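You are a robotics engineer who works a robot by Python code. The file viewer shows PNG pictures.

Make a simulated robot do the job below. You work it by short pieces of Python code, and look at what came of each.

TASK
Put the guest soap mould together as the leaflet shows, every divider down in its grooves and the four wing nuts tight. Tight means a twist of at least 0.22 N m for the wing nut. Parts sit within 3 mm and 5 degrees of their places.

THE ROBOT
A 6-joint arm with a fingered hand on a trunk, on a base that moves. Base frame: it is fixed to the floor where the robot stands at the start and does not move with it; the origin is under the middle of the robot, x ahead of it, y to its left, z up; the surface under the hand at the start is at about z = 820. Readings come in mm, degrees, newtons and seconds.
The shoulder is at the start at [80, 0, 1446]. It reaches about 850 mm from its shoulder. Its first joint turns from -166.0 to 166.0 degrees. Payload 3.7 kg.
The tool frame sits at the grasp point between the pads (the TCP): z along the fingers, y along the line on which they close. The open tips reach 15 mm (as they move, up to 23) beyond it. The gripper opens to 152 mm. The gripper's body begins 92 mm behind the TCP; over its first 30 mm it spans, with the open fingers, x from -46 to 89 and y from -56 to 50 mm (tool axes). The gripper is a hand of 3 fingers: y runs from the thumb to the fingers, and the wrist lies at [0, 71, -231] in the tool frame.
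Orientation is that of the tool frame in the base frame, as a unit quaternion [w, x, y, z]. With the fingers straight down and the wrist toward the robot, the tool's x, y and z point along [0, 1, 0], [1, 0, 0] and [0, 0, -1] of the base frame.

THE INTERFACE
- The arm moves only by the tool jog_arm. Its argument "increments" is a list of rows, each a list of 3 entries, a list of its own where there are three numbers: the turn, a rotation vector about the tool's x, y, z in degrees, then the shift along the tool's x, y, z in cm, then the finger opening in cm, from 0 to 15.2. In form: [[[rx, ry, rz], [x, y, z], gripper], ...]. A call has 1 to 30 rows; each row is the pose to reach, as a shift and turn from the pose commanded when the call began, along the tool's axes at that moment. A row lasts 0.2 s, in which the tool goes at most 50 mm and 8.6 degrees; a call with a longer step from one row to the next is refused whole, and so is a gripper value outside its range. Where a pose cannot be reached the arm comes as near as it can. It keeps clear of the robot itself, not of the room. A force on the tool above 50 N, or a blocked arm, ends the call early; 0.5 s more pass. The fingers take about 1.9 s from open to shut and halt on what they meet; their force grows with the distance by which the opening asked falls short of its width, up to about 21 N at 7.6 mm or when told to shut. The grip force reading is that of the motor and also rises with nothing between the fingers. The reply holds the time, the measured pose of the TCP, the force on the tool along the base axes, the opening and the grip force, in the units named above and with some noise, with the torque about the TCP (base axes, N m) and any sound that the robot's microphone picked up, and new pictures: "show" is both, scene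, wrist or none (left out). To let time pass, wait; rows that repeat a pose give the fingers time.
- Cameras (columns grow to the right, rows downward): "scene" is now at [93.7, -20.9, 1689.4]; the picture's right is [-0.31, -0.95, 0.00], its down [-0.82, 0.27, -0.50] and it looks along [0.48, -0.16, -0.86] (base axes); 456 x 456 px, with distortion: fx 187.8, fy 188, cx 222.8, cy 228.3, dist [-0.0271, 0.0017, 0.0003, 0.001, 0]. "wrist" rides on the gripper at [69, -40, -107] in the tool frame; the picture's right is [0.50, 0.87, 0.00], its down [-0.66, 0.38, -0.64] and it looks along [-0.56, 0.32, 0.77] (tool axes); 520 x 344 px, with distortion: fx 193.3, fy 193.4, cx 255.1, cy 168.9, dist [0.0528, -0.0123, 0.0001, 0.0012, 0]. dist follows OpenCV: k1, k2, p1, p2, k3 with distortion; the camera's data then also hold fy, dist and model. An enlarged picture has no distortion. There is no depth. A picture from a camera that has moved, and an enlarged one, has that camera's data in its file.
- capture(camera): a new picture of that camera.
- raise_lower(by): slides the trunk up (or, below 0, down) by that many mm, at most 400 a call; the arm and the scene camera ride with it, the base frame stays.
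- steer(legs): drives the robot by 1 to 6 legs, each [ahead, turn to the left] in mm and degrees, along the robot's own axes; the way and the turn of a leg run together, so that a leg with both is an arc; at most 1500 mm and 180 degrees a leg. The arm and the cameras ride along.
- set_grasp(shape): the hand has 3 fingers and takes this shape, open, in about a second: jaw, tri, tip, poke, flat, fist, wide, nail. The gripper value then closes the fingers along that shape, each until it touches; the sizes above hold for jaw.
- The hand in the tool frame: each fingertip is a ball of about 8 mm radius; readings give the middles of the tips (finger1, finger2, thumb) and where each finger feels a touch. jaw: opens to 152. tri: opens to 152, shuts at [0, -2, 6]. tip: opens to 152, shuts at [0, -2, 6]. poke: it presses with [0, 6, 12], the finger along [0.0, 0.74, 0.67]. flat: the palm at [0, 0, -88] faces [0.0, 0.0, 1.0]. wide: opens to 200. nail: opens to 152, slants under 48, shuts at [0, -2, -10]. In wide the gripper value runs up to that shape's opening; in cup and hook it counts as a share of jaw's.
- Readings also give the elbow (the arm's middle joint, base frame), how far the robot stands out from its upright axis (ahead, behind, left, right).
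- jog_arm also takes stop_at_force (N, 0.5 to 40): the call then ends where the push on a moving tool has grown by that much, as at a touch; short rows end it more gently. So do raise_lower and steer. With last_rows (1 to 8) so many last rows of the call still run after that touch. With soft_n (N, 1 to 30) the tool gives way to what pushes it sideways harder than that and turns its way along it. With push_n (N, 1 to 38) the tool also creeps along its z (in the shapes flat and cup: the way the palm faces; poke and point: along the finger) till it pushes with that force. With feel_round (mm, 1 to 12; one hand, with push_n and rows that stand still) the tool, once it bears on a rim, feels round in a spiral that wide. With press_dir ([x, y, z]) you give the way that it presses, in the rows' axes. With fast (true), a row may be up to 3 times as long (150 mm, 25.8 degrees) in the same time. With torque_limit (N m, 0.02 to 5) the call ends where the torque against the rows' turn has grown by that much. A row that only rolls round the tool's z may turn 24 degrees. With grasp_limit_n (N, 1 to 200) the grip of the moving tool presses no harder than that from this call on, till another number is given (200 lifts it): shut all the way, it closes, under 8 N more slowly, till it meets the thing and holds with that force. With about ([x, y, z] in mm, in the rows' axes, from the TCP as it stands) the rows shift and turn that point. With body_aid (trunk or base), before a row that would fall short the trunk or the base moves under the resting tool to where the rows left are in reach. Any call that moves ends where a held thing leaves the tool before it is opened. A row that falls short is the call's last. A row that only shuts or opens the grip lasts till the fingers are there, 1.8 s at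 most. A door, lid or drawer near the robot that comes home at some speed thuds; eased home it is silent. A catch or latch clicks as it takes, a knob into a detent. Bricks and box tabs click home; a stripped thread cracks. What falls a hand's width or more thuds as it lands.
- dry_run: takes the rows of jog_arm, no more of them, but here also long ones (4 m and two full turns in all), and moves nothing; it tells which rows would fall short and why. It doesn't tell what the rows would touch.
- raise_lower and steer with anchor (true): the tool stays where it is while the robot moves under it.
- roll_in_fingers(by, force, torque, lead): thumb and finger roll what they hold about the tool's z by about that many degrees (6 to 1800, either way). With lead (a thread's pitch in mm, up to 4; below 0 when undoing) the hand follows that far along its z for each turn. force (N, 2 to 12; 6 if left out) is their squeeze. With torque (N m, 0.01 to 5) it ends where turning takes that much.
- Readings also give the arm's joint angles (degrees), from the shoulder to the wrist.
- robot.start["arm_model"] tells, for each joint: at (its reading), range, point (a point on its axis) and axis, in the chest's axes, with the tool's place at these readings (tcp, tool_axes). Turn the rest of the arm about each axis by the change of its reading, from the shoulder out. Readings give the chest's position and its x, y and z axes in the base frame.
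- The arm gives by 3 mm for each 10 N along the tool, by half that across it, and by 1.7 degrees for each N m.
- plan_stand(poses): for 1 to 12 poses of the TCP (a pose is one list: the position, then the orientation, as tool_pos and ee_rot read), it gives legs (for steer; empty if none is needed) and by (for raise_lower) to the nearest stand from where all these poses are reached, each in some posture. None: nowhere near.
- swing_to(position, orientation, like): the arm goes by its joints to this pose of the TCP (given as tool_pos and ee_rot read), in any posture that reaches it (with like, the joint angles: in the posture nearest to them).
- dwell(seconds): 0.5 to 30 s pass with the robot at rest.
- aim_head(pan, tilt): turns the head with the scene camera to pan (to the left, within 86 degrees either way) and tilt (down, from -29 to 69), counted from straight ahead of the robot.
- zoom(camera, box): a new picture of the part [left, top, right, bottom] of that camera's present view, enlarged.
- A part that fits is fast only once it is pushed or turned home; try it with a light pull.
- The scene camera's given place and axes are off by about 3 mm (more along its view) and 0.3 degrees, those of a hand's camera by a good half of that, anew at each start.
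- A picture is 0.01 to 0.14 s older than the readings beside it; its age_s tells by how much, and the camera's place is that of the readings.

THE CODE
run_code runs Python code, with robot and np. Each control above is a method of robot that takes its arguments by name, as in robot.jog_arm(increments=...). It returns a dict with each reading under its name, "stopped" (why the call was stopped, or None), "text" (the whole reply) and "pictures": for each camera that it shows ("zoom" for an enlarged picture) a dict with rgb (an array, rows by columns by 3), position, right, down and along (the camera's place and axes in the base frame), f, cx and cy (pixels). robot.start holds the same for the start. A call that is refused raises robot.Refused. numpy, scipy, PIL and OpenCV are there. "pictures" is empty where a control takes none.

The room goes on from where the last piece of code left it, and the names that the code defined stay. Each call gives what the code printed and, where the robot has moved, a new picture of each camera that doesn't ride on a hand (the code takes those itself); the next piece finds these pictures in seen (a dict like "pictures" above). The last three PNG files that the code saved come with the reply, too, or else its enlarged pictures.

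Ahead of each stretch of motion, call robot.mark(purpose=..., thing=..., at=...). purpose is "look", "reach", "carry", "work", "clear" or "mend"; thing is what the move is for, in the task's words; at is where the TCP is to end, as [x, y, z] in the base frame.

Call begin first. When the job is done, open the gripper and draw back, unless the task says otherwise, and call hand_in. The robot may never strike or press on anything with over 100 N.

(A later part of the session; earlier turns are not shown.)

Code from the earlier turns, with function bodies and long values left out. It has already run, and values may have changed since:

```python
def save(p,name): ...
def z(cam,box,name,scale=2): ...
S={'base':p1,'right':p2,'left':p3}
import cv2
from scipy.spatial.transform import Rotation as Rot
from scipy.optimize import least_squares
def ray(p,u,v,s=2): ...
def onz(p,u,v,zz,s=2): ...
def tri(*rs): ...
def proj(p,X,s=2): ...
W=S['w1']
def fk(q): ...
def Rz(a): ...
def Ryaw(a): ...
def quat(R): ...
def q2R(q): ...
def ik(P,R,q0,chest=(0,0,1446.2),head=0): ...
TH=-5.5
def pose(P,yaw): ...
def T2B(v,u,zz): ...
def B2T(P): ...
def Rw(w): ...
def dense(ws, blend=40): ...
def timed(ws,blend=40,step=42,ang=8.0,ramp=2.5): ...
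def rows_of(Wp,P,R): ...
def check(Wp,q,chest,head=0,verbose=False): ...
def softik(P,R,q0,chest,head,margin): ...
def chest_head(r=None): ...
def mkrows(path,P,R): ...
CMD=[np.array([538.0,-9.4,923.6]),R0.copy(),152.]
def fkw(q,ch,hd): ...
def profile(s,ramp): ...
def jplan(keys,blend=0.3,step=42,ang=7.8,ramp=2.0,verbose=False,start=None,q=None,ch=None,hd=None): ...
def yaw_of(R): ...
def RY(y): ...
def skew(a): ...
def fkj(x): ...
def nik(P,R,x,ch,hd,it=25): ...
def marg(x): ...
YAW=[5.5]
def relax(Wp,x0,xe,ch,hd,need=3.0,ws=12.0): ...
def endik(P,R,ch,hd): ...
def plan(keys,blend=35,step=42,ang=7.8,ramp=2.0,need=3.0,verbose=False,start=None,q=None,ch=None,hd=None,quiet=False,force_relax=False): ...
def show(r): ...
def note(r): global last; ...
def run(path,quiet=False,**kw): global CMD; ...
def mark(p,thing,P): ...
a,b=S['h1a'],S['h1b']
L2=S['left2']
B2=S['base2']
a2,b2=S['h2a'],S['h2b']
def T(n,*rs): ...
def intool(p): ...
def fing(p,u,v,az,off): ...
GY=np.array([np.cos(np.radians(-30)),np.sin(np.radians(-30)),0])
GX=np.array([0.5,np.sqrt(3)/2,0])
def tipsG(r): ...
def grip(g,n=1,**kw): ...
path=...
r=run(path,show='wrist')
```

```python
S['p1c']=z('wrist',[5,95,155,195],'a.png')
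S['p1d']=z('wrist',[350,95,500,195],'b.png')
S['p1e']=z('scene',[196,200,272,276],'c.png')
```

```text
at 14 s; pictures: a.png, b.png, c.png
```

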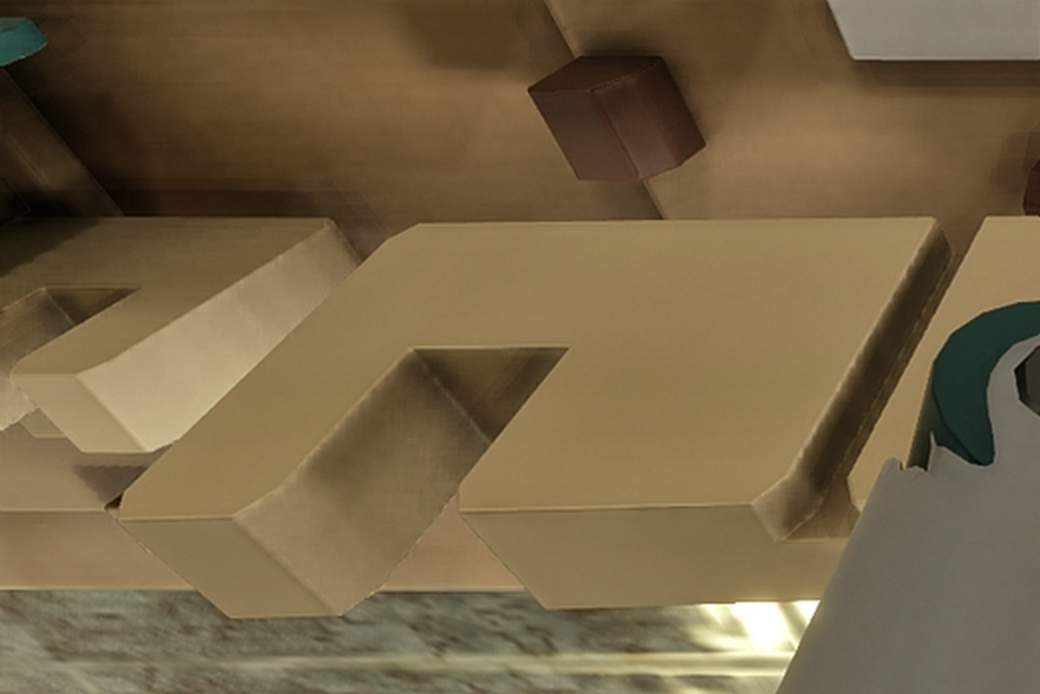

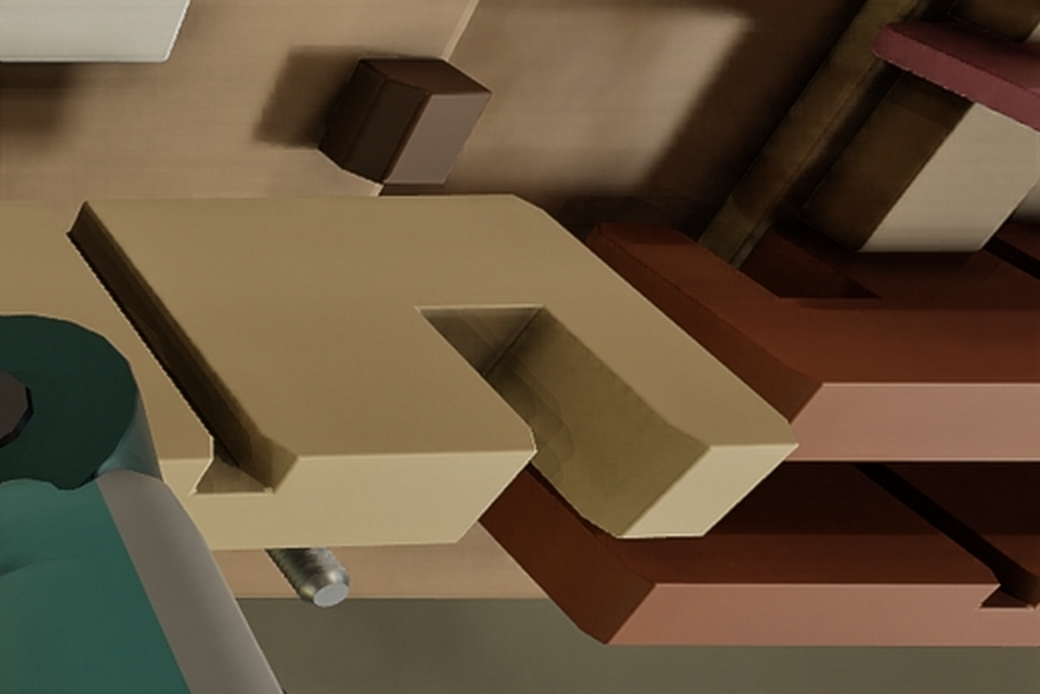

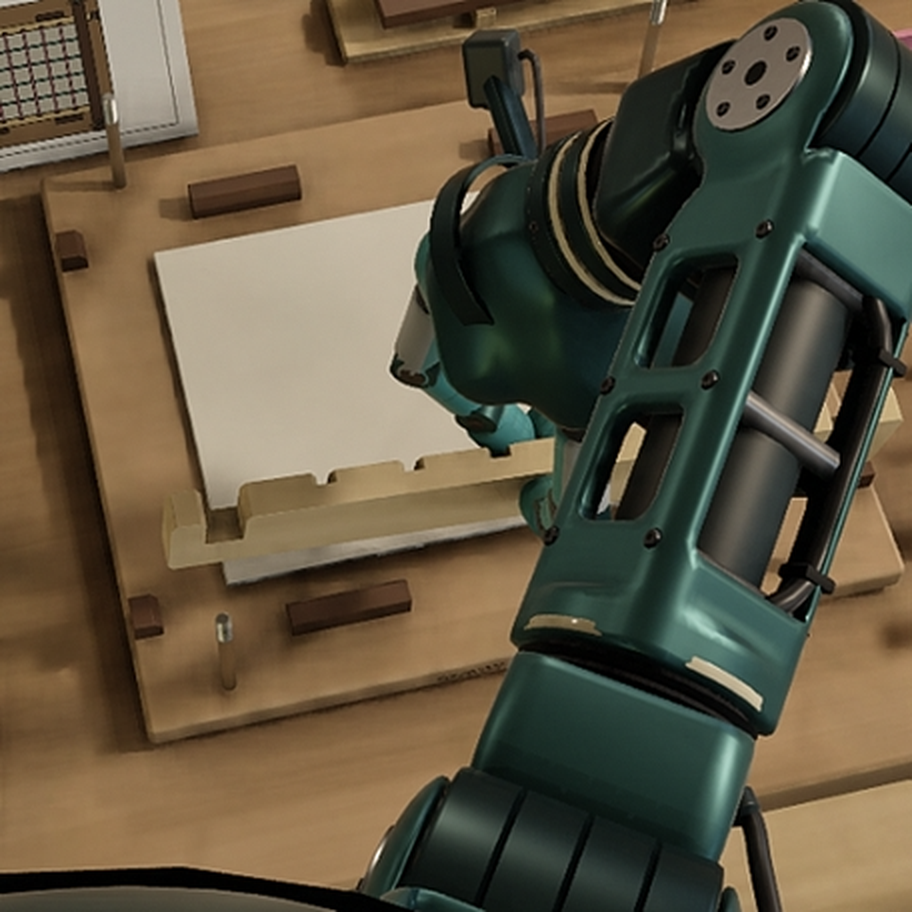

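```python
def rv2R(v): return cv2.Rodrigues(np.radians(np.array(v,float)))[0]
RT=Rz(TH)  # table -> base
class BA:
    def __init__(s): s.p={};s.pr={};s.obs=[];s.views={}
    def par(s,n,v,sig=None):
        s.p[n]=np.atleast_1d(np.array(v,float))
        if sig is not None: s.pr[n]=(s.p[n].copy(),np.array(sig,float)*np.ones(len(s.p[n])))
    def view(s,n,pic,kind,sig=(0.8,0.1)):
        s.views[n]=(RT.T@np.array(pic['position']),RT.T@np.c_[pic['right'],pic['down'],pic['along']],kind)
        s.par('v_'+n,np.zeros(6),[sig[0]]*3+[sig[1]]*3)
    def cam(s,n,p=None):
        p=p or s.p;o,R,k=s.views[n];d=p['m_'+k]+p['v_'+n]
        U,_,Vt=np.linalg.svd(R);R=U@Vt
        return o+R@d[:3],R@rv2R(d[3:])
    def add(s,n,pic,uv,fn,sig=1.5,name=''):
        u=(uv[0]+.5)/2-.5;v=(uv[1]+.5)/2-.5
        s.obs.append((n,np.array([(u-pic['cx'])/pic['f'],(v-pic['cy'])/pic['f']]),fn,2*pic['f']/sig,name))
    def res(s,p):
        C={n:s.cam(n,p) for n in s.views};out=[]
        for n,xy,fn,w,_ in s.obs:
            o,R=C[n];X=R.T@(fn(p)-o);out.append((X[:2]/X[2]-xy)*w)
        for n,(m,sg) in s.pr.items(): out.append((p[n]-m)/sg)
        return np.concatenate(out)
    def solve(s,pr=True):
        ks=list(s.p);sz=np.cumsum([0]+[len(s.p[k]) for k in ks])
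        def un(x): return {k:x[sz[i]:sz[i+1]] for i,k in enumerate(ks)}
        r=least_squares(lambda x:s.res(un(x)),np.concatenate([s.p[k] for k in ks]),loss='soft_l1',f_scale=2,x_scale='jac')
        s.p=un(r.x);sd=un(np.sqrt(np.diag(np.linalg.pinv(r.jac.T@r.jac))))
        if pr:
            for k in ks: print(k,np.round(s.p[k],2).tolist(),'+-',np.round(sd[k],2).tolist())
        e=r.fun[:2*len(s.obs)].reshape(-1,2);print('rms',np.sqrt((e**2).mean()).round(2),[(o[0],o[4],x.round(1).tolist()) for o,x in zip(s.obs,e) if np.abs(x).max()>2.5])
ba=BA();ba.par('m_w',np.zeros(6),[1.8]*3+[0.18]*3);ba.par('m_s',np.zeros(6),[3,3,5,.3,.3,.3])
ba.view('s',B2,'s',(0.3,0.02));ba.view('w0',W,'w');ba.view('h1',a,'w');ba.view('h2',a2,'w');ba.view('p1',S['p1a'],'w')
# wall dims: Lt,T,H,Lb,ni,no,nd,ci,co
ba.par('wd',[145,13.5,44,144,119,135,24,116.5,137],5)
def wallpt(k,sg,p):
    Lt,Tk,H,Lb,ni,no,nd,ci,co=p['wd']
    return np.array({'tf':(Tk/2,sg*Lt,0),'tn':(-Tk/2,sg*Lt,0),'b':(Tk/2,sg*Lb,-H),'ni':(Tk/2,sg*ni,-nd),'no':(Tk/2,sg*no,-nd),'cif':(Tk/2,sg*ci,0),'cin':(-Tk/2,sg*ci,0),'cof':(Tk/2,sg*co,0),'con':(-Tk/2,sg*co,0)}[k])
def obj(n,f): return lambda p:p[n][:3]+rv2R(p[n][3:])@f(p)
ba.par('w2',[432,196,872,0,0,0],[10,10,10,0.05,1,2]);ba.par('held1',[461,-174,927,0,0,0],[20,20,20,10,30,10])
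def addwall(view,o,lst):
    for pic,k,sg,uv in lst: ba.add(view,pic,uv,obj(o,lambda p,k=k,sg=sg:wallpt(k,sg,p)),name=k+str(sg))
addwall('h1','w2',[(a,'tf',1,(52,372)),(a,'tn',1,(95,459)),(b,'tf',-1,(938,370)),(b,'tn',-1,(897,458)),(a,'cin',1,(272,460)),(b,'cin',-1,(720,459)),(a,'no',1,(202,332)),(a,'ni',1,(290,332)),(b,'ni',-1,(700,331)),(b,'no',-1,(789,331)),(a,'cof',1,(113,372)),(b,'cof',-1,(874,370))])
addwall('h2','w2',[(a2,'tf',1,(24,456)),(a2,'tn',1,(109,578)),(b2,'tf',-1,(988,459)),(b2,'tn',-1,(901,580)),(a2,'cin',1,(358,578)),(b2,'cin',-1,(652,580)),(a2,'no',1,(280,397)),(a2,'ni',1,(399,397)),(b2,'ni',-1,(612,398)),(b2,'no',-1,(729,399)),(b2,'cof',-1,(897,459)),(b2,'cif',-1,(721,459)),(a2,'cif',1,(286,456))])
addwall('s','w2',[(L2,'tf',1,(70,575)),(L2,'tn',1,(68,604)),(L2,'tf',-1,(832,418)),(L2,'cif',1,(148,559)),(L2,'cin',1,(146,589))])
addwall('w0','w2',[(S['w3'],'tf',-1,(211,137)),(S['w3'],'tn',-1,(90,52))])
c_,d_=S['p1c'],S['p1d']
addwall('p1','held1',[(c_,'tf',1,(120,520)),(c_,'tn',1,(230,616)),(c_,'cof',1,(234,517)),(c_,'cif',1,(460,511)),(c_,'cin',1,(548,608)),(c_,'no',1,(412,349)),(c_,'ni',1,(569,347)),(c_,'b',1,(417,224)),
 (d_,'tf',-1,(797,444)),(d_,'tn',-1,(701,536)),(d_,'cof',-1,(711,447)),(d_,'cif',-1,(536,451)),(d_,'cin',-1,(457,542)),(d_,'no',-1,(544,305)),(d_,'ni',-1,(415,308)),(d_,'b',-1,(513,195)),(d_,'con',-1,(621,538))])
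# mould: pose v,u,z(base top),yaw ; dims
ba.par('M',[558,-174.5,832,0,0,0],[10,10,4,0.02,0.02,2]);ba.par('md',[83,117,3,125.5,125.5,71,148,87,99,101.2,45,96],[3,3,0.7,3,3,3,3,3,3,3,3,3])
def mpt(k,sv,su,p):
    lv,lu,lh,sv_,su_,sh,eu,ev0,ev1,cv,cu0,cu1=p['md']
    return np.array({'lin':(sv*lv,su*lu,lh),'sb':(sv*sv_,su*su_,0),'st':(sv*sv_,su*su_,sh),'e0':(sv*ev0,su*eu,0),'e1':(sv*ev1,su*eu,0),'c0':(sv*cv,su*cu0,0),'c1':(sv*cv,su*cu1,0)}[k])
def addm(view,lst,sig=1.5):
    for pic,k,sv,su,uv in lst: ba.add(view,pic,uv,obj('M',lambda p,k=k,sv=sv,su=su:mpt(k,sv,su,p)),sig,name='%s%d%d'%(k,sv,su))
addm('s',[(B2,'lin',1,1,(130,301)),(B2,'lin',1,-1,(629,207)),(B2,'lin',-1,-1,(743,519)),(B2,'lin',-1,1,(203,632)),(B2,'sb',1,1,(95,232)),(B2,'sb',1,-1,(618,133)),(B2,'sb',-1,-1,(792,607)),(B2,'sb',-1,1,(205,733)),(B2,'st',1,1,(84,146)),(B2,'st',1,-1,(636,46)),(B2,'st',-1,-1,(823,538)),(B2,'st',-1,1,(199,667))])
addm('w0',[(W,'lin',1,1,(687,405)),(W,'lin',-1,1,(323,226)),(W,'lin',1,-1,(463,600)),(S['w2'],'sb',1,1,(231,318)),(S['w2'],'st',1,1,(282,567))])
addm('p1',[(c_,'lin',-1,1,(854,59)),(d_,'lin',-1,-1,(168,60)),(d_,'st',-1,-1,(330,594)),(c_,'e0',-1,1,(661,57)),(c_,'e1',-1,1,(706,146)),(d_,'e0',-1,-1,(361,60)),(d_,'e1',-1,-1,(319,148)),(S['p1a'],'c1',-1,1,(634,504)),(S['p1a'],'c0',-1,1,(842,505)),(S['p1b'],'c0',-1,-1,(141,505)),(S['p1b'],'c1',-1,-1,(351,505))])
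ba.solve()
```

```text
m_w [-0.63, 0.07, 2.13, -0.08, -0.02, -0.12] +- [0.66, 1.23, 1.43, 0.14, 0.11, 0.11]
m_s [-1.64, -0.7, -2.34, -0.17, -0.14, -0.18] +- [2.27, 2.25, 2.58, 0.14, 0.14, 0.12]
v_s [-0.02, -0.01, -0.01, -0.0, -0.0, -0.0] +- [0.3, 0.3, 0.3, 0.02, 0.02, 0.02]
v_w0 [-0.07, -0.29, 0.69, -0.01, 0.01, -0.1] +- [0.78, 0.73, 0.72, 0.09, 0.09, 0.1]
v_h1 [0.21, 0.17, 0.07, 0.03, 0.02, 0.01] +- [0.64, 0.55, 0.55, 0.09, 0.09, 0.08]
v_h2 [-0.85, -0.07, -0.52, -0.03, -0.08, 0.14] +- [0.68, 0.55, 0.56, 0.1, 0.09, 0.08]
v_p1 [0.52, 0.2, 0.16, -0.01, 0.04, -0.07] +- [0.79, 0.66, 0.64, 0.1, 0.09, 0.08]
wd [144.19, 13.5, 47.08, 145.98, 118.36, 133.46, 23.87, 115.54, 134.58] +- [0.67, 0.09, 0.5, 0.82, 0.58, 0.65, 0.24, 0.54, 0.63]
w2 [430.86, 197.05, 871.24, 0.02, 0.51, 0.12] +- [0.69, 0.69, 2.01, 0.05, 0.27, 0.14]
held1 [458.44, -177.05, 926.61, 4.16, -4.84, -1.32] +- [0.96, 0.91, 1.93, 0.12, 0.37, 0.15]
M [554.0, -168.92, 838.24, -0.0, -0.0, 0.24] +- [0.86, 0.92, 1.98, 0.02, 0.02, 0.13]
md [82.21, 116.32, 2.91, 124.37, 124.12, 67.19, 145.68, 83.26, 96.77, 97.83, 45.37, 94.89] +- [0.35, 0.39, 0.44, 0.45, 0.39, 0.49, 0.55, 0.43, 0.46, 0.47, 0.33, 0.44]
rms 0.82 [('h2', 'ni-1', [-3.8, 0.2]), ('s', 'tn1', [0.5, 2.6]), ('s', 'tf-1', [-3.8, -0.4])]
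at 14 s; pictures: none, as the robot has not moved
```

```python
addwall('h1','w2',[(a,'b',1,(207,298)),(b,'b',-1,(797,298))])
addwall('h2','w2',[(a2,'b',1,(307,349)),(b2,'b',-1,(705,351))])
ba.solve()
def campic(pic,o,R):
    q=dict(pic);q.update(position=o,right=R[:,0],down=R[:,1],along=R[:,2]);return q
def onplane(pic,uv,P,n):
    o,d=ray(pic,*uv);return o+d*((P-o)@n)/(d@n)
o_,R_=ba.cam('p1');hp=ba.p['held1'];Rh=rv2R(hp[3:]);Tk=ba.p['wd'][1]
for pic,l in ((c_,[(120,520),(124,493),(385,242),(417,224),(933,218),(986,217),(752,505),(790,472),(275,490)]),(d_,[(797,444),(785,416),(545,213),(513,195),(88,202),(297,457),(270,437)])):
    for uv in l: print(uv,Rh.T@(onplane(campic(pic,o_,R_),uv,hp[:3]+Rh[:,0]*Tk/2,Rh[:,0])-hp[:3]))
```

```text
m_w [-0.47, 0.04, 2.12, -0.09, -0.05, -0.14] +- [0.65, 1.23, 1.43, 0.14, 0.11, 0.11]
m_s [-1.65, -0.76, -2.47, -0.17, -0.14, -0.19] +- [2.27, 2.25, 2.59, 0.14, 0.14, 0.12]
v_s [-0.02, -0.01, -0.01, -0.0, -0.0, -0.0] +- [0.3, 0.3, 0.3, 0.02, 0.02, 0.02]
v_w0 [-0.06, -0.3, 0.68, -0.01, 0.01, -0.1] +- [0.77, 0.73, 0.72, 0.09, 0.09, 0.1]
v_h1 [0.3, 0.3, 0.09, 0.07, -0.01, -0.01] +- [0.65, 0.56, 0.55, 0.1, 0.09, 0.08]
v_h2 [-0.93, -0.18, -0.54, -0.08, -0.08, 0.14] +- [0.69, 0.56, 0.56, 0.1, 0.09, 0.08]
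v_p1 [0.49, 0.19, 0.15, -0.0, 0.05, -0.06] +- [0.78, 0.66, 0.65, 0.1, 0.09, 0.08]
wd [144.21, 13.49, 47.22, 146.29, 118.38, 133.48, 23.89, 115.55, 134.61] +- [0.67, 0.09, 0.47, 0.78, 0.58, 0.65, 0.23, 0.54, 0.63]
w2 [430.86, 197.13, 871.21, 0.01, 0.35, 0.13] +- [0.7, 0.69, 2.01, 0.05, 0.23, 0.14]
held1 [458.47, -177.11, 926.57, 4.18, -4.69, -1.32] +- [0.96, 0.91, 1.93, 0.12, 0.33, 0.15]
M [554.04, -168.91, 838.19, -0.0, -0.0, 0.24] +- [0.86, 0.92, 1.98, 0.02, 0.02, 0.13]
md [82.23, 116.34, 2.92, 124.38, 124.16, 67.19, 145.7, 83.28, 96.79, 97.85, 45.38, 94.9] +- [0.35, 0.39, 0.44, 0.45, 0.39, 0.49, 0.55, 0.42, 0.46, 0.47, 0.32, 0.44]
rms 0.87 [('h2', 'ni-1', [-3.4, -0.3]), ('s', 'tn1', [0.5, 2.6]), ('s', 'tf-1', [-3.8, -0.4]), ('h1', 'b1', [-2.6, 0.1]), ('h2', 'b-1', [-2.8, 0.4])]
(120, 520) [  6.7 144.1   0.2]
(124, 493) [  6.7 146.2  -3.4]
(385, 242) [  6.7 147.5 -43.6]
(417, 224) [  6.7 146.2 -47.2]
(933, 218) [  6.7  89.8 -47.2]
(986, 217) [  6.7  83.9 -47.3]
(752, 505) [ 6.7 90.3  0.3]
(790, 472) [ 6.7 88.7 -4.1]
(275, 490) [  6.7 133.4  -3.3]
(797, 444) [   6.7 -144.2    0. ]
(785, 416) [   6.7 -146.6   -4.3]
(545, 213) [   6.7 -147.5  -43.1]
(513, 195) [   6.7 -146.2  -47.3]
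(88, 202) [  6.7 -89.7 -46.8]
(297, 457) [  6.7 -90.1   0.1]
(270, 437) [  6.7 -89.   -2.9]
at 14 s; pictures: none, as the robot has not moved
```

```python
_res=BA.res
def res2(s,p):
    r=_res(s,p)
    return np.r_[r,[f(p) for f in getattr(s,'con',[])]]
BA.res=res2
ba.con=[lambda p:(p['md'][4]-(p['wd'][4]+p['wd'][5])/2)/0.15]
ba.solve()
o_,R_=ba.cam('p1');print(o_,B2T(S['p1a']['position']))
```

```text
m_w [-0.1, -0.13, 1.75, -0.13, -0.06, -0.13] +- [0.64, 1.21, 1.38, 0.14, 0.11, 0.11]
m_s [-3.18, -0.4, -1.88, -0.12, -0.02, -0.12] +- [2.35, 2.22, 2.57, 0.14, 0.14, 0.12]
v_s [-0.03, -0.0, -0.01, -0.0, -0.0, -0.0] +- [0.3, 0.3, 0.3, 0.02, 0.02, 0.02]
v_w0 [-0.08, -0.26, 0.57, -0.02, 0.0, -0.07] +- [0.78, 0.72, 0.71, 0.09, 0.09, 0.09]
v_h1 [0.27, 0.23, 0.41, 0.06, 0.0, -0.04] +- [0.64, 0.56, 0.57, 0.1, 0.09, 0.08]
v_h2 [-0.95, 0.08, -0.72, -0.09, -0.06, 0.11] +- [0.69, 0.54, 0.58, 0.1, 0.09, 0.08]
v_p1 [0.66, -0.07, 0.04, -0.0, 0.03, -0.03] +- [0.81, 0.65, 0.64, 0.1, 0.09, 0.08]
wd [142.83, 13.37, 46.52, 144.66, 117.1, 132.04, 23.51, 114.44, 133.31] +- [0.49, 0.08, 0.4, 0.54, 0.39, 0.43, 0.19, 0.4, 0.46]
w2 [431.49, 196.78, 872.97, 0.02, 0.3, 0.15] +- [0.66, 0.68, 1.88, 0.05, 0.24, 0.14]
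held1 [459.89, -177.57, 927.7, 4.17, -4.82, -1.37] +- [0.82, 0.91, 1.84, 0.12, 0.33, 0.14]
M [554.55, -169.48, 837.96, 0.0, -0.0, 0.19] +- [0.84, 0.92, 1.94, 0.02, 0.02, 0.13]
md [82.38, 116.54, 2.94, 124.54, 124.46, 67.32, 145.99, 83.43, 96.97, 98.03, 45.47, 95.09] +- [0.35, 0.39, 0.44, 0.44, 0.38, 0.49, 0.55, 0.42, 0.46, 0.47, 0.32, 0.44]
rms 0.97 [('h2', 'ni-1', [-3.5, -0.3]), ('s', 'tf-1', [-6.6, -0.8]), ('h2', 'b-1', [-2.8, 0.2])]
[ 547.7 -175.5 1029.2] [ 548.7 -174.9 1030.7]
at 14 s; pictures: none, as the robot has not moved
```

```python
MP=ba.p['M'].copy();WD=ba.p['wd'].copy();MD=ba.p['md'].copy();MW=ba.p['m_w'].copy()
def M2T(v,u,h): return MP[:3]+rv2R(MP[3:])@np.array([v,u,h],float)
def keyof(P,R,g):
    y=yaw_of(R);y=YAW[0]+((y-YAW[0]+180)%360-180)
    for _ in range(5):
        rv=Rot.from_matrix(R@RY(y).T).as_rotvec();y+=np.degrees(rv[2])
    return (np.array(P,float),y,g,tuple(np.degrees(rv[:2])))
def toolfor(heldP,heldR,tgtP,tgtR,cmd=None):
    """all in table frame; returns the tool pose (base frame) that takes the held part to the target"""
    cmd=cmd or CMD;D=tgtR@heldR.T
    P=tgtP+D@(RT.T@cmd[0]-heldP)
    return RT@P,RT@D@RT.T@cmd[1]
hp=ba.p['held1'];P,R=toolfor(hp[:3],rv2R(hp[3:]),M2T(-90.2,0,WD[2]+16),rv2R(MP[3:]))
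print(B2T(P),keyof(P,R,0))
path=plan([keyof(P,R,0)],step=10,ang=2.5)
r=run(path,show='wrist');print(tipsG(r))
c_=z('wrist',[5,95,155,195],'a.png');d_=z('wrist',[350,95,500,195],'b.png');save(r['pictures']['wrist'],'c.png')
```

```text
[ 474.1 -166.2  896.7] (array([ 456. , -210.9,  896.7]), np.float64(-118.43841503226302), 0, (np.float64(-3.76634678295409), np.float64(5.1408877923848975)))
rows 5 exact lean 6.4 dev 0 slack 12.1 max dq 2.5 qend [ 35.5  24.7  69.1  34.1 -95.7  92.2]
t 15.5 stopped None | T [ 473.2 -164.4  895.1] yaw -118.3 F(T) [ 0.7 -0.1 -1. ] Tq [-0.01, -0.05, 0.01] gap 15.8 gf 21.1 tips [[7.0, 4.1, 3.5], [-17.4, 10.1, 6.8], [-0.1, -7.4, 1.5]]
    touch: [[2.0, 3.9, 7.9], [-13.9, 7.6, 6.4], [-2.5, -3.9, 2.6]] | joints allow a turn about the tool's z of: [70.0, -270.0]
[[  7.1   4.    3.5]
 [  0.  -20.1   6.8]
 [ -6.5   3.6   1.5]]
at 15 s; pictures: scene, a.png, b.png, c.png
```

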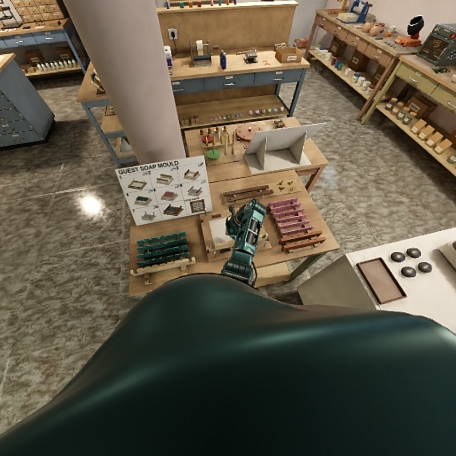

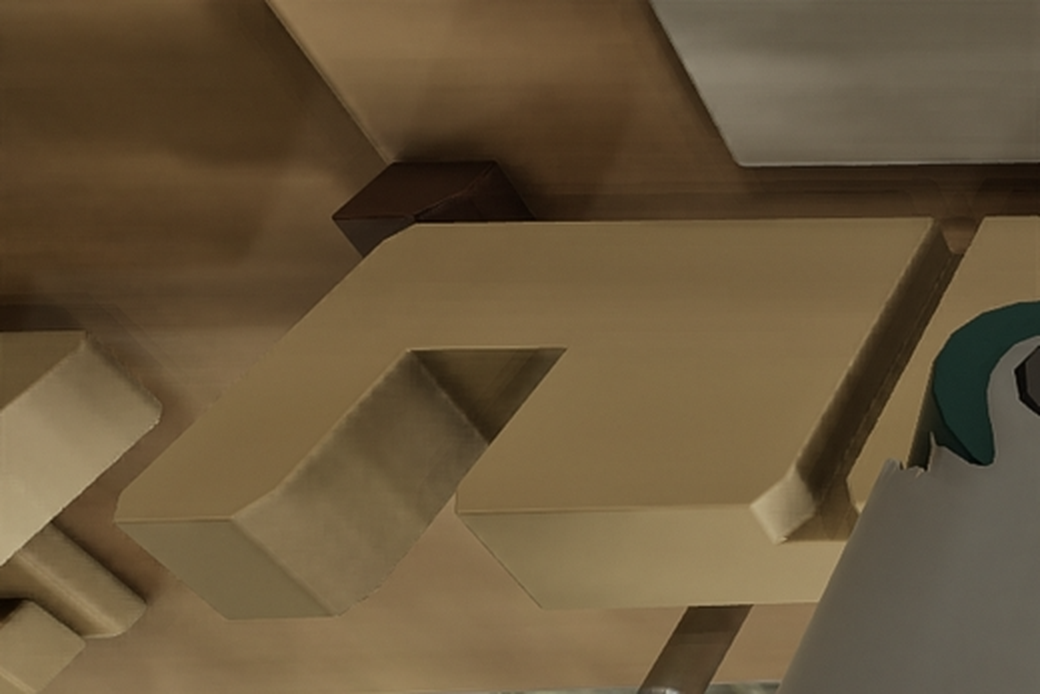

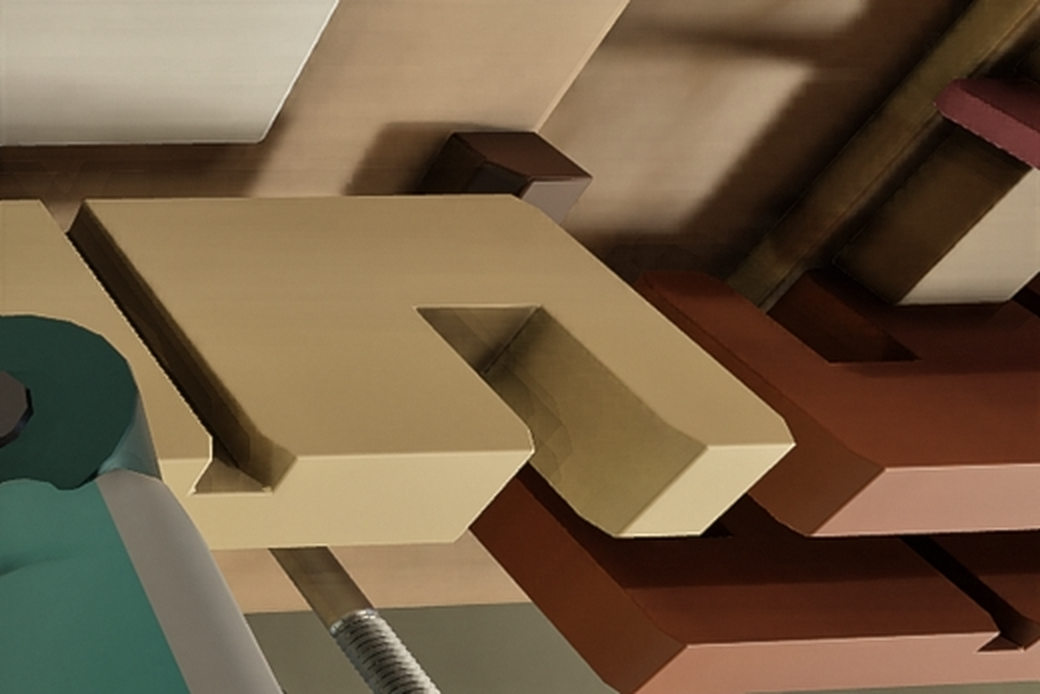

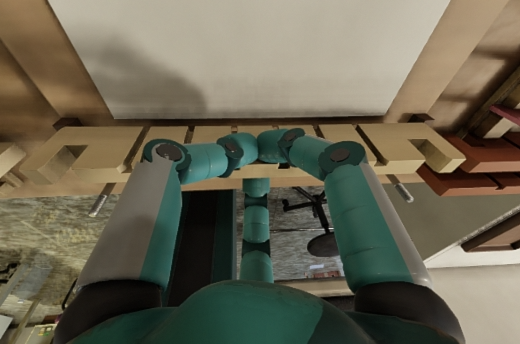

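```python
S['p2c'],S['p2d']=c_,d_
ba.view('p2',c_,'w');ba.par('held2',np.r_[M2T(-90.2,0,62),0,0,0],[20,20,20,10,30,10])
addwall('p2','held2',[(c_,'tf',1,(115,521)),(c_,'tn',1,(226,617)),(c_,'cof',1,(231,518)),(c_,'cif',1,(457,512)),(c_,'cin',1,(544,608)),(c_,'no',1,(409,350)),(c_,'ni',1,(567,348)),(c_,'b',1,(415,224)),
 (d_,'tf',-1,(795,444)),(d_,'tn',-1,(699,536)),(d_,'cof',-1,(708,447)),(d_,'cif',-1,(533,451)),(d_,'cin',-1,(455,542)),(d_,'no',-1,(542,305)),(d_,'ni',-1,(414,308)),(d_,'b',-1,(511,195))])
addm('p2',[(c_,'lin',-1,1,(739,164)),(d_,'lin',-1,-1,(263,140)),(c_,'e0',-1,1,(495,162)),(d_,'e0',-1,-1,(454,133))])
F2=r['pictures']['wrist']
e_=z('wrist',[60,150,150,230],'a.png');f_=z('wrist',[350,150,440,230],'b.png')
ba.solve(pr=False)
for k in ('M','held2','v_p2','m_w'): print(k,np.round(ba.p[k],2).tolist())
```

```text
rms 0.92 [('h2', 'ni-1', [-4.2, -0.4]), ('s', 'tf-1', [-6.5, -0.8]), ('h2', 'b-1', [-3.3, 0.1])]
M [554.75, -169.75, 837.81, -0.0, -0.0, 0.2]
held2 [465.39, -167.65, 899.76, -0.37, 0.15, 0.17]
v_p2 [-0.3, 0.03, 0.57, -0.01, 0.01, -0.02]
m_w [-0.17, -0.17, 1.9, -0.13, -0.04, -0.15]
at 15 s; pictures: a.png, b.png
```

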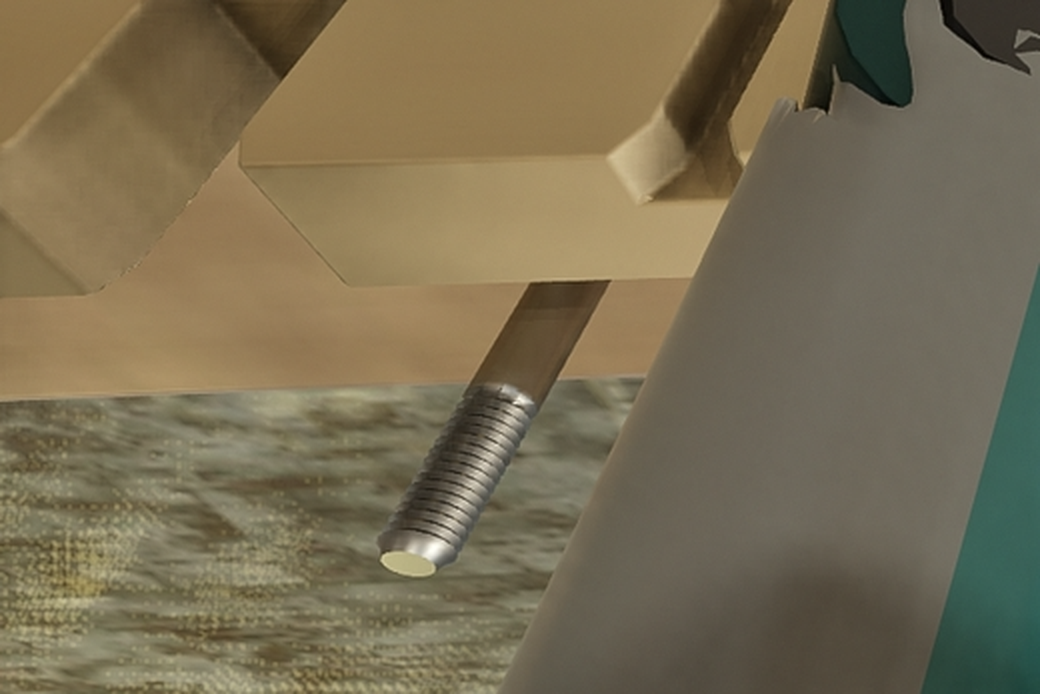

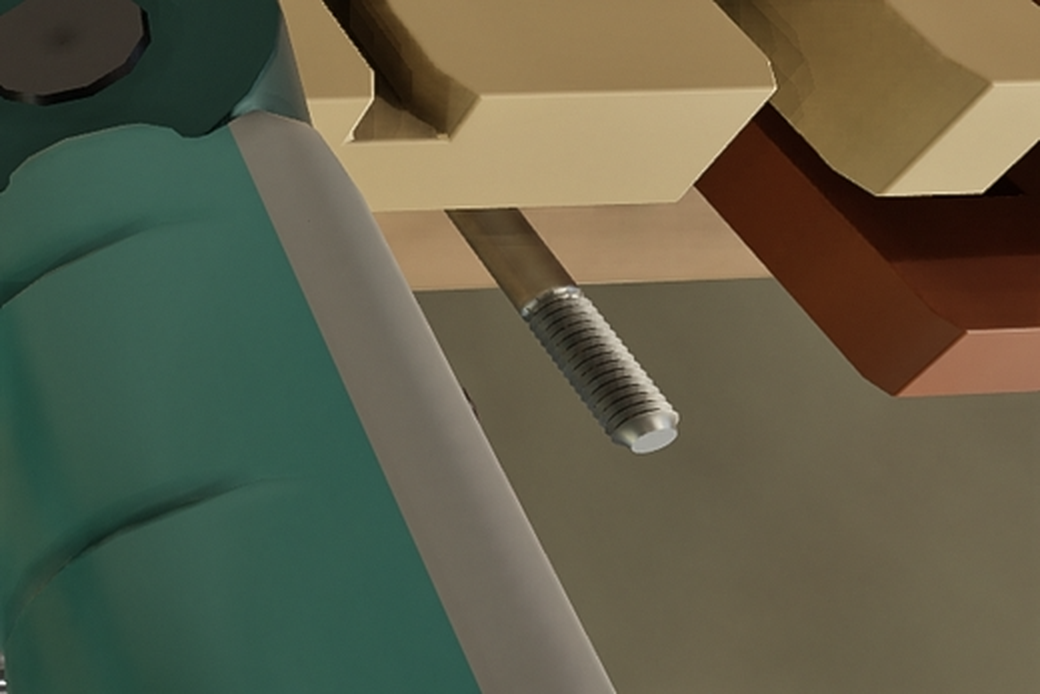

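```python
addm('p2',[(e_,'st',-1,1,(408,563)),(f_,'st',-1,-1,(654,440))]);ba.solve(pr=False)
MP=ba.p['M'].copy();WD=ba.p['wd'].copy();MD=ba.p['md'].copy();MW=ba.p['m_w'].copy()
hp=ba.p['held2'];print(np.round(hp,2).tolist(),np.round(MP,2).tolist(),np.round(MD,2).tolist(),np.round(WD,2).tolist())
P1,R=toolfor(hp[:3],rv2R(hp[3:]),M2T(-90.2,0,WD[2]+12.5),rv2R(MP[3:]))
P2,R=toolfor(hp[:3],rv2R(hp[3:]),M2T(-90.2,0,WD[2]-2.5),rv2R(MP[3:]))
path=plan([keyof(P1,R,0),keyof(P2,R,0)],blend=2,step=4,ang=2,ramp=1.2)
r=run(path,stop_at_force=4,show='wrist');print(tipsG(r),B2T(P2))
c_=z('wrist',[5,95,155,195],'a.png');d_=z('wrist',[350,95,500,195],'b.png')
```

```text
rms 0.91 [('h2', 'ni-1', [-4.2, -0.4]), ('s', 'tf-1', [-6.5, -0.8]), ('h2', 'b-1', [-3.3, 0.1])]
[465.39, -167.73, 899.64, -0.32, 0.12, 0.17] [554.77, -169.65, 837.78, -0.0, -0.0, 0.21] [82.4, 116.59, 3.0, 124.62, 124.54, 67.5, 146.1, 83.48, 97.03, 98.11, 45.51, 95.18] [142.97, 13.35, 46.54, 144.65, 117.11, 132.18, 23.59, 114.56, 133.45]
rows 6 exact lean 6.2 dev 0 slack 16.4 max dq 1.0 qend [ 36.   25.2  64.3  34.3 -92.5  89.4]
t 17.2 stopped stopped in row 6: the force on the tool changed by as much as was asked; the commanded pose now lies on the row's line, as far along as the tool got | T [ 473.9 -167.5  883.3] yaw -118.4 F(T) [ 0.6  1.  -0.2] Tq [0.01, 0.01, 0.01] gap 15.9 gf 21.1 tips [[7.0, 4.1, 3.5], [-17.4, 10.1, 6.8], [-0.1, -7.4, 1.5]]
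    touch: [[1.8, 5.3, 7.2], [-14.2, 7.6, 5.7], [-1.7, -3.5, 2.5]] | joints allow a turn about the tool's z of: [70.0, -70.0] | stopped in row 6: the force on the tool changed by as much as was asked; the commanded pose now lies on the row's line, as far along as the tool got
[[  7.1   4.    3.5]
 [  0.  -20.1   6.8]
 [ -6.5   3.6   1.5]] [ 473.3 -168.4  878.9]
at 17 s; pictures: scene, a.png, b.png
```

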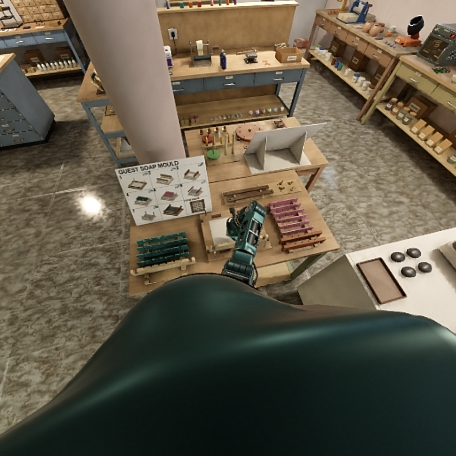

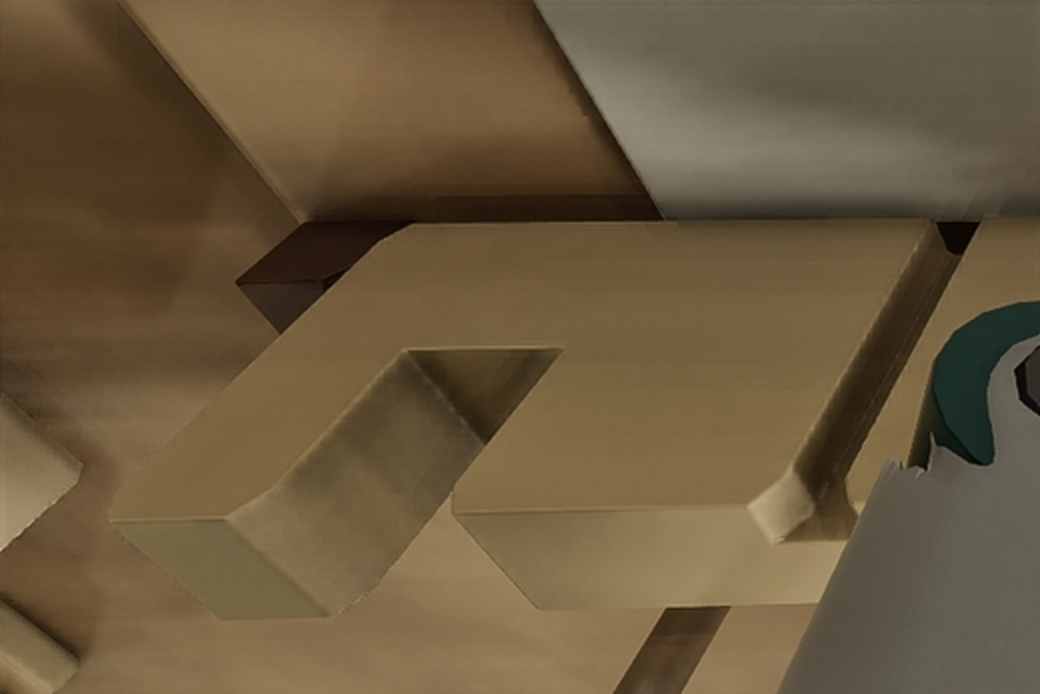

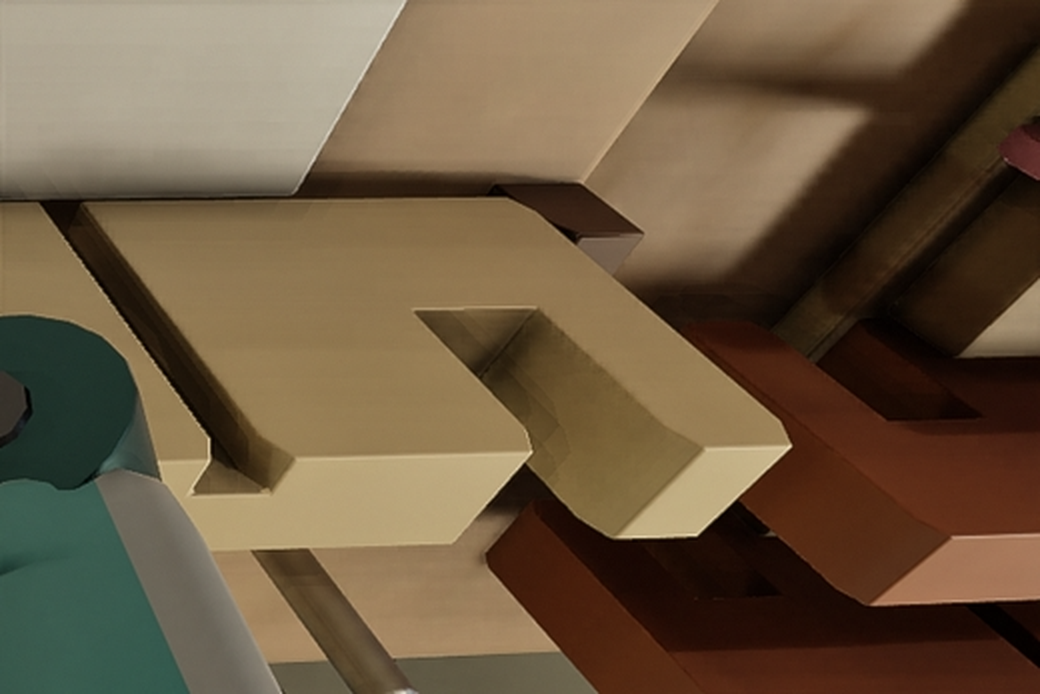

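```python
S['p3c'],S['p3d']=c_,d_
e_=z('wrist',[40,150,130,240],'a.png');f_=z('wrist',[360,150,450,240],'b.png');g_=z('wrist',[90,100,180,160],'c.png')
S['p3e'],S['p3f'],S['p3g']=e_,f_,g_
```

```text
at 17 s; pictures: a.png, b.png, c.png
```

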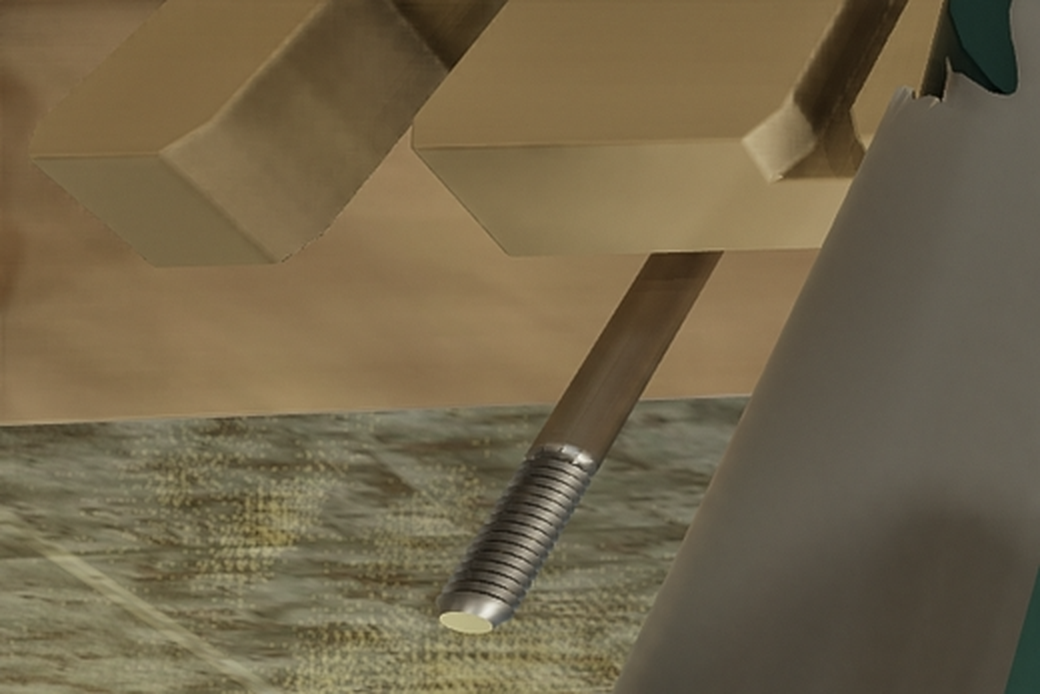

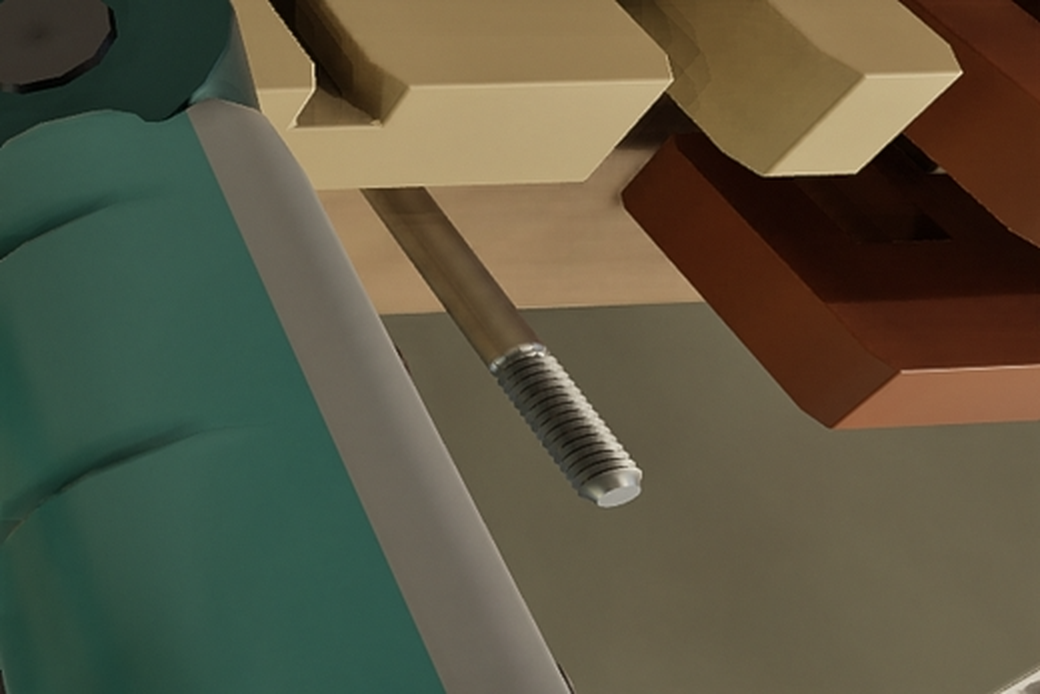

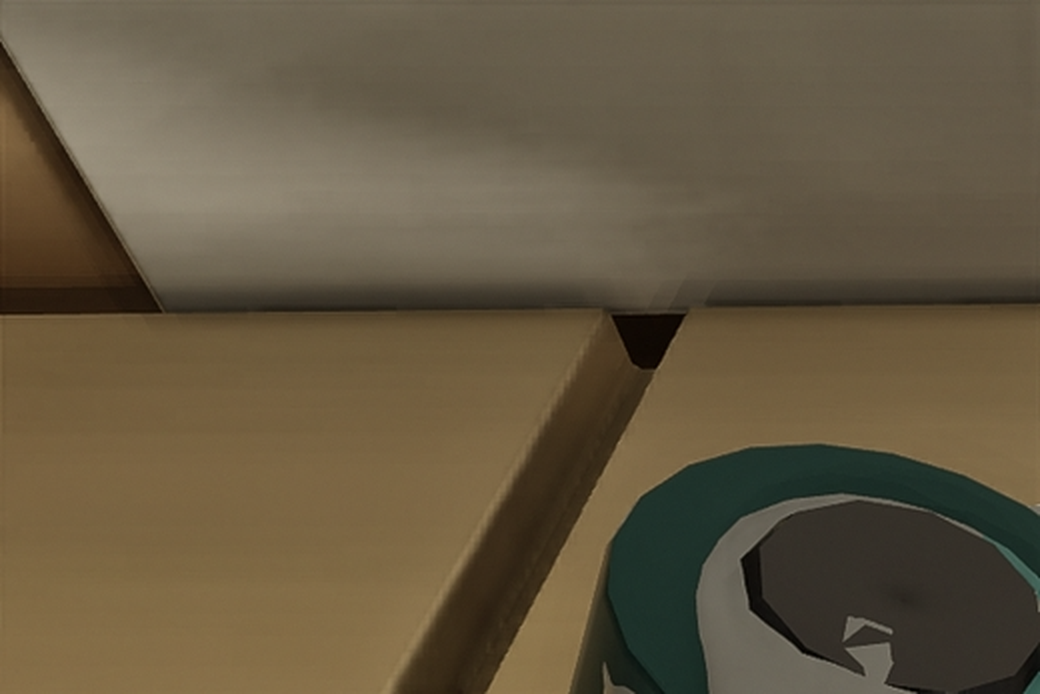

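```python
ba.view('p3',c_,'w');ba.par('held3',np.r_[M2T(-90.2,0,49),0,0,0],[20,20,20,10,30,10])
addwall('p3','held3',[(c_,'tf',1,(109,522)),(c_,'tn',1,(221,618)),(c_,'cof',1,(226,519)),(c_,'cif',1,(453,513)),(c_,'cin',1,(540,609)),(c_,'no',1,(405,351)),(c_,'ni',1,(563,348)),(c_,'b',1,(412,225)),
 (d_,'tf',-1,(792,446)),(d_,'tn',-1,(696,537)),(d_,'cof',-1,(705,449)),(d_,'cif',-1,(531,453)),(d_,'cin',-1,(453,544)),(d_,'no',-1,(539,307)),(d_,'ni',-1,(412,310)),(d_,'b',-1,(508,197))])
addm('p3',[(d_,'lin',-1,-1,(296,193)),(d_,'e0',-1,-1,(497,185)),(e_,'st',-1,1,(466,622)),(f_,'st',-1,-1,(619,495))])
ba.solve(pr=False)
MP=ba.p['M'].copy();WD=ba.p['wd'].copy();MD=ba.p['md'].copy();MW=ba.p['m_w'].copy()
hp=ba.p['held3'];print(np.round(hp,2).tolist(),np.round(MP,2).tolist(),np.round(MD,2).tolist(),np.round(WD,2).tolist())
P1,R=toolfor(hp[:3],rv2R(hp[3:]),M2T(-90.3,0,WD[2]+3.3),rv2R(MP[3:]))
P2,R=toolfor(hp[:3],rv2R(hp[3:]),M2T(-90.3,0,WD[2]-3),rv2R(MP[3:]))
print(B2T(P1-CMD[0]))
```

```text
rms 0.87 [('h2', 'ni-1', [-4.4, -0.4]), ('s', 'tf-1', [-6.3, -0.8]), ('h2', 'b-1', [-3.7, 0.1])]
[465.22, -170.58, 887.45, -0.11, -0.05, -0.0] [554.7, -169.72, 837.95, -0.0, -0.0, 0.21] [82.4, 116.61, 3.01, 124.64, 124.56, 67.49, 146.1, 83.51, 97.05, 98.12, 45.51, 95.18] [143.06, 13.34, 46.44, 144.53, 117.12, 132.21, 23.59, 114.63, 133.52]
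[-0.8  0.6  0.2]
at 17 s; pictures: none, as the robot has not moved
```

```python
P1,R=toolfor(hp[:3],rv2R(hp[3:]),M2T(-90.55,0,WD[2]+3.3),rv2R(MP[3:]))
P2,R=toolfor(hp[:3],rv2R(hp[3:]),M2T(-90.55,0,WD[2]-2.5),rv2R(MP[3:]))
path=plan([keyof(P1,R,0),keyof(P2,R,0)],blend=0.5,step=2,ang=2,ramp=1.0)
r=run(path,stop_at_force=5,show='wrist');print(tipsG(r),B2T(P2))
c_=z('wrist',[5,95,155,195],'a.png');d_=z('wrist',[350,95,500,195],'b.png')
```

```text
rows 5 exact lean 6.4 dev 0 slack 18.7 max dq 0.5 qend [ 35.7  25.1  64.3  34.  -92.3  89.4]
t 18.7 stopped stopped in row 5: the force on the tool changed by as much as was asked; the commanded pose now lies on the row's line, as far along as the tool got | T [ 472.  -169.4  882.1] yaw -118.3 F(T) [ 0.5 -1.5 -0.4] Tq [0.02, 0.01, 0.0] gap 15.9 gf 20.9 tips [[7.0, 4.1, 3.5], [-17.4, 10.1, 6.8], [0.5, -7.0, 0.9]]
    touch: [[2.1, 5.5, 8.5], [-14.3, 8.3, 6.2], [-2.2, -2.9, 1.8]] | joints allow a turn about the tool's z of: [70.0, -70.0] | stopped in row 5: the force on the tool changed by as much as was asked; the commanded pose now lies on the row's line, as far along as the tool got
[[  7.1   4.    3.5]
 [  0.  -20.1   6.8]
 [ -5.8   3.9   0.9]] [ 472.9 -167.   877.7]
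at 19 s; pictures: scene, a.png, b.png
```

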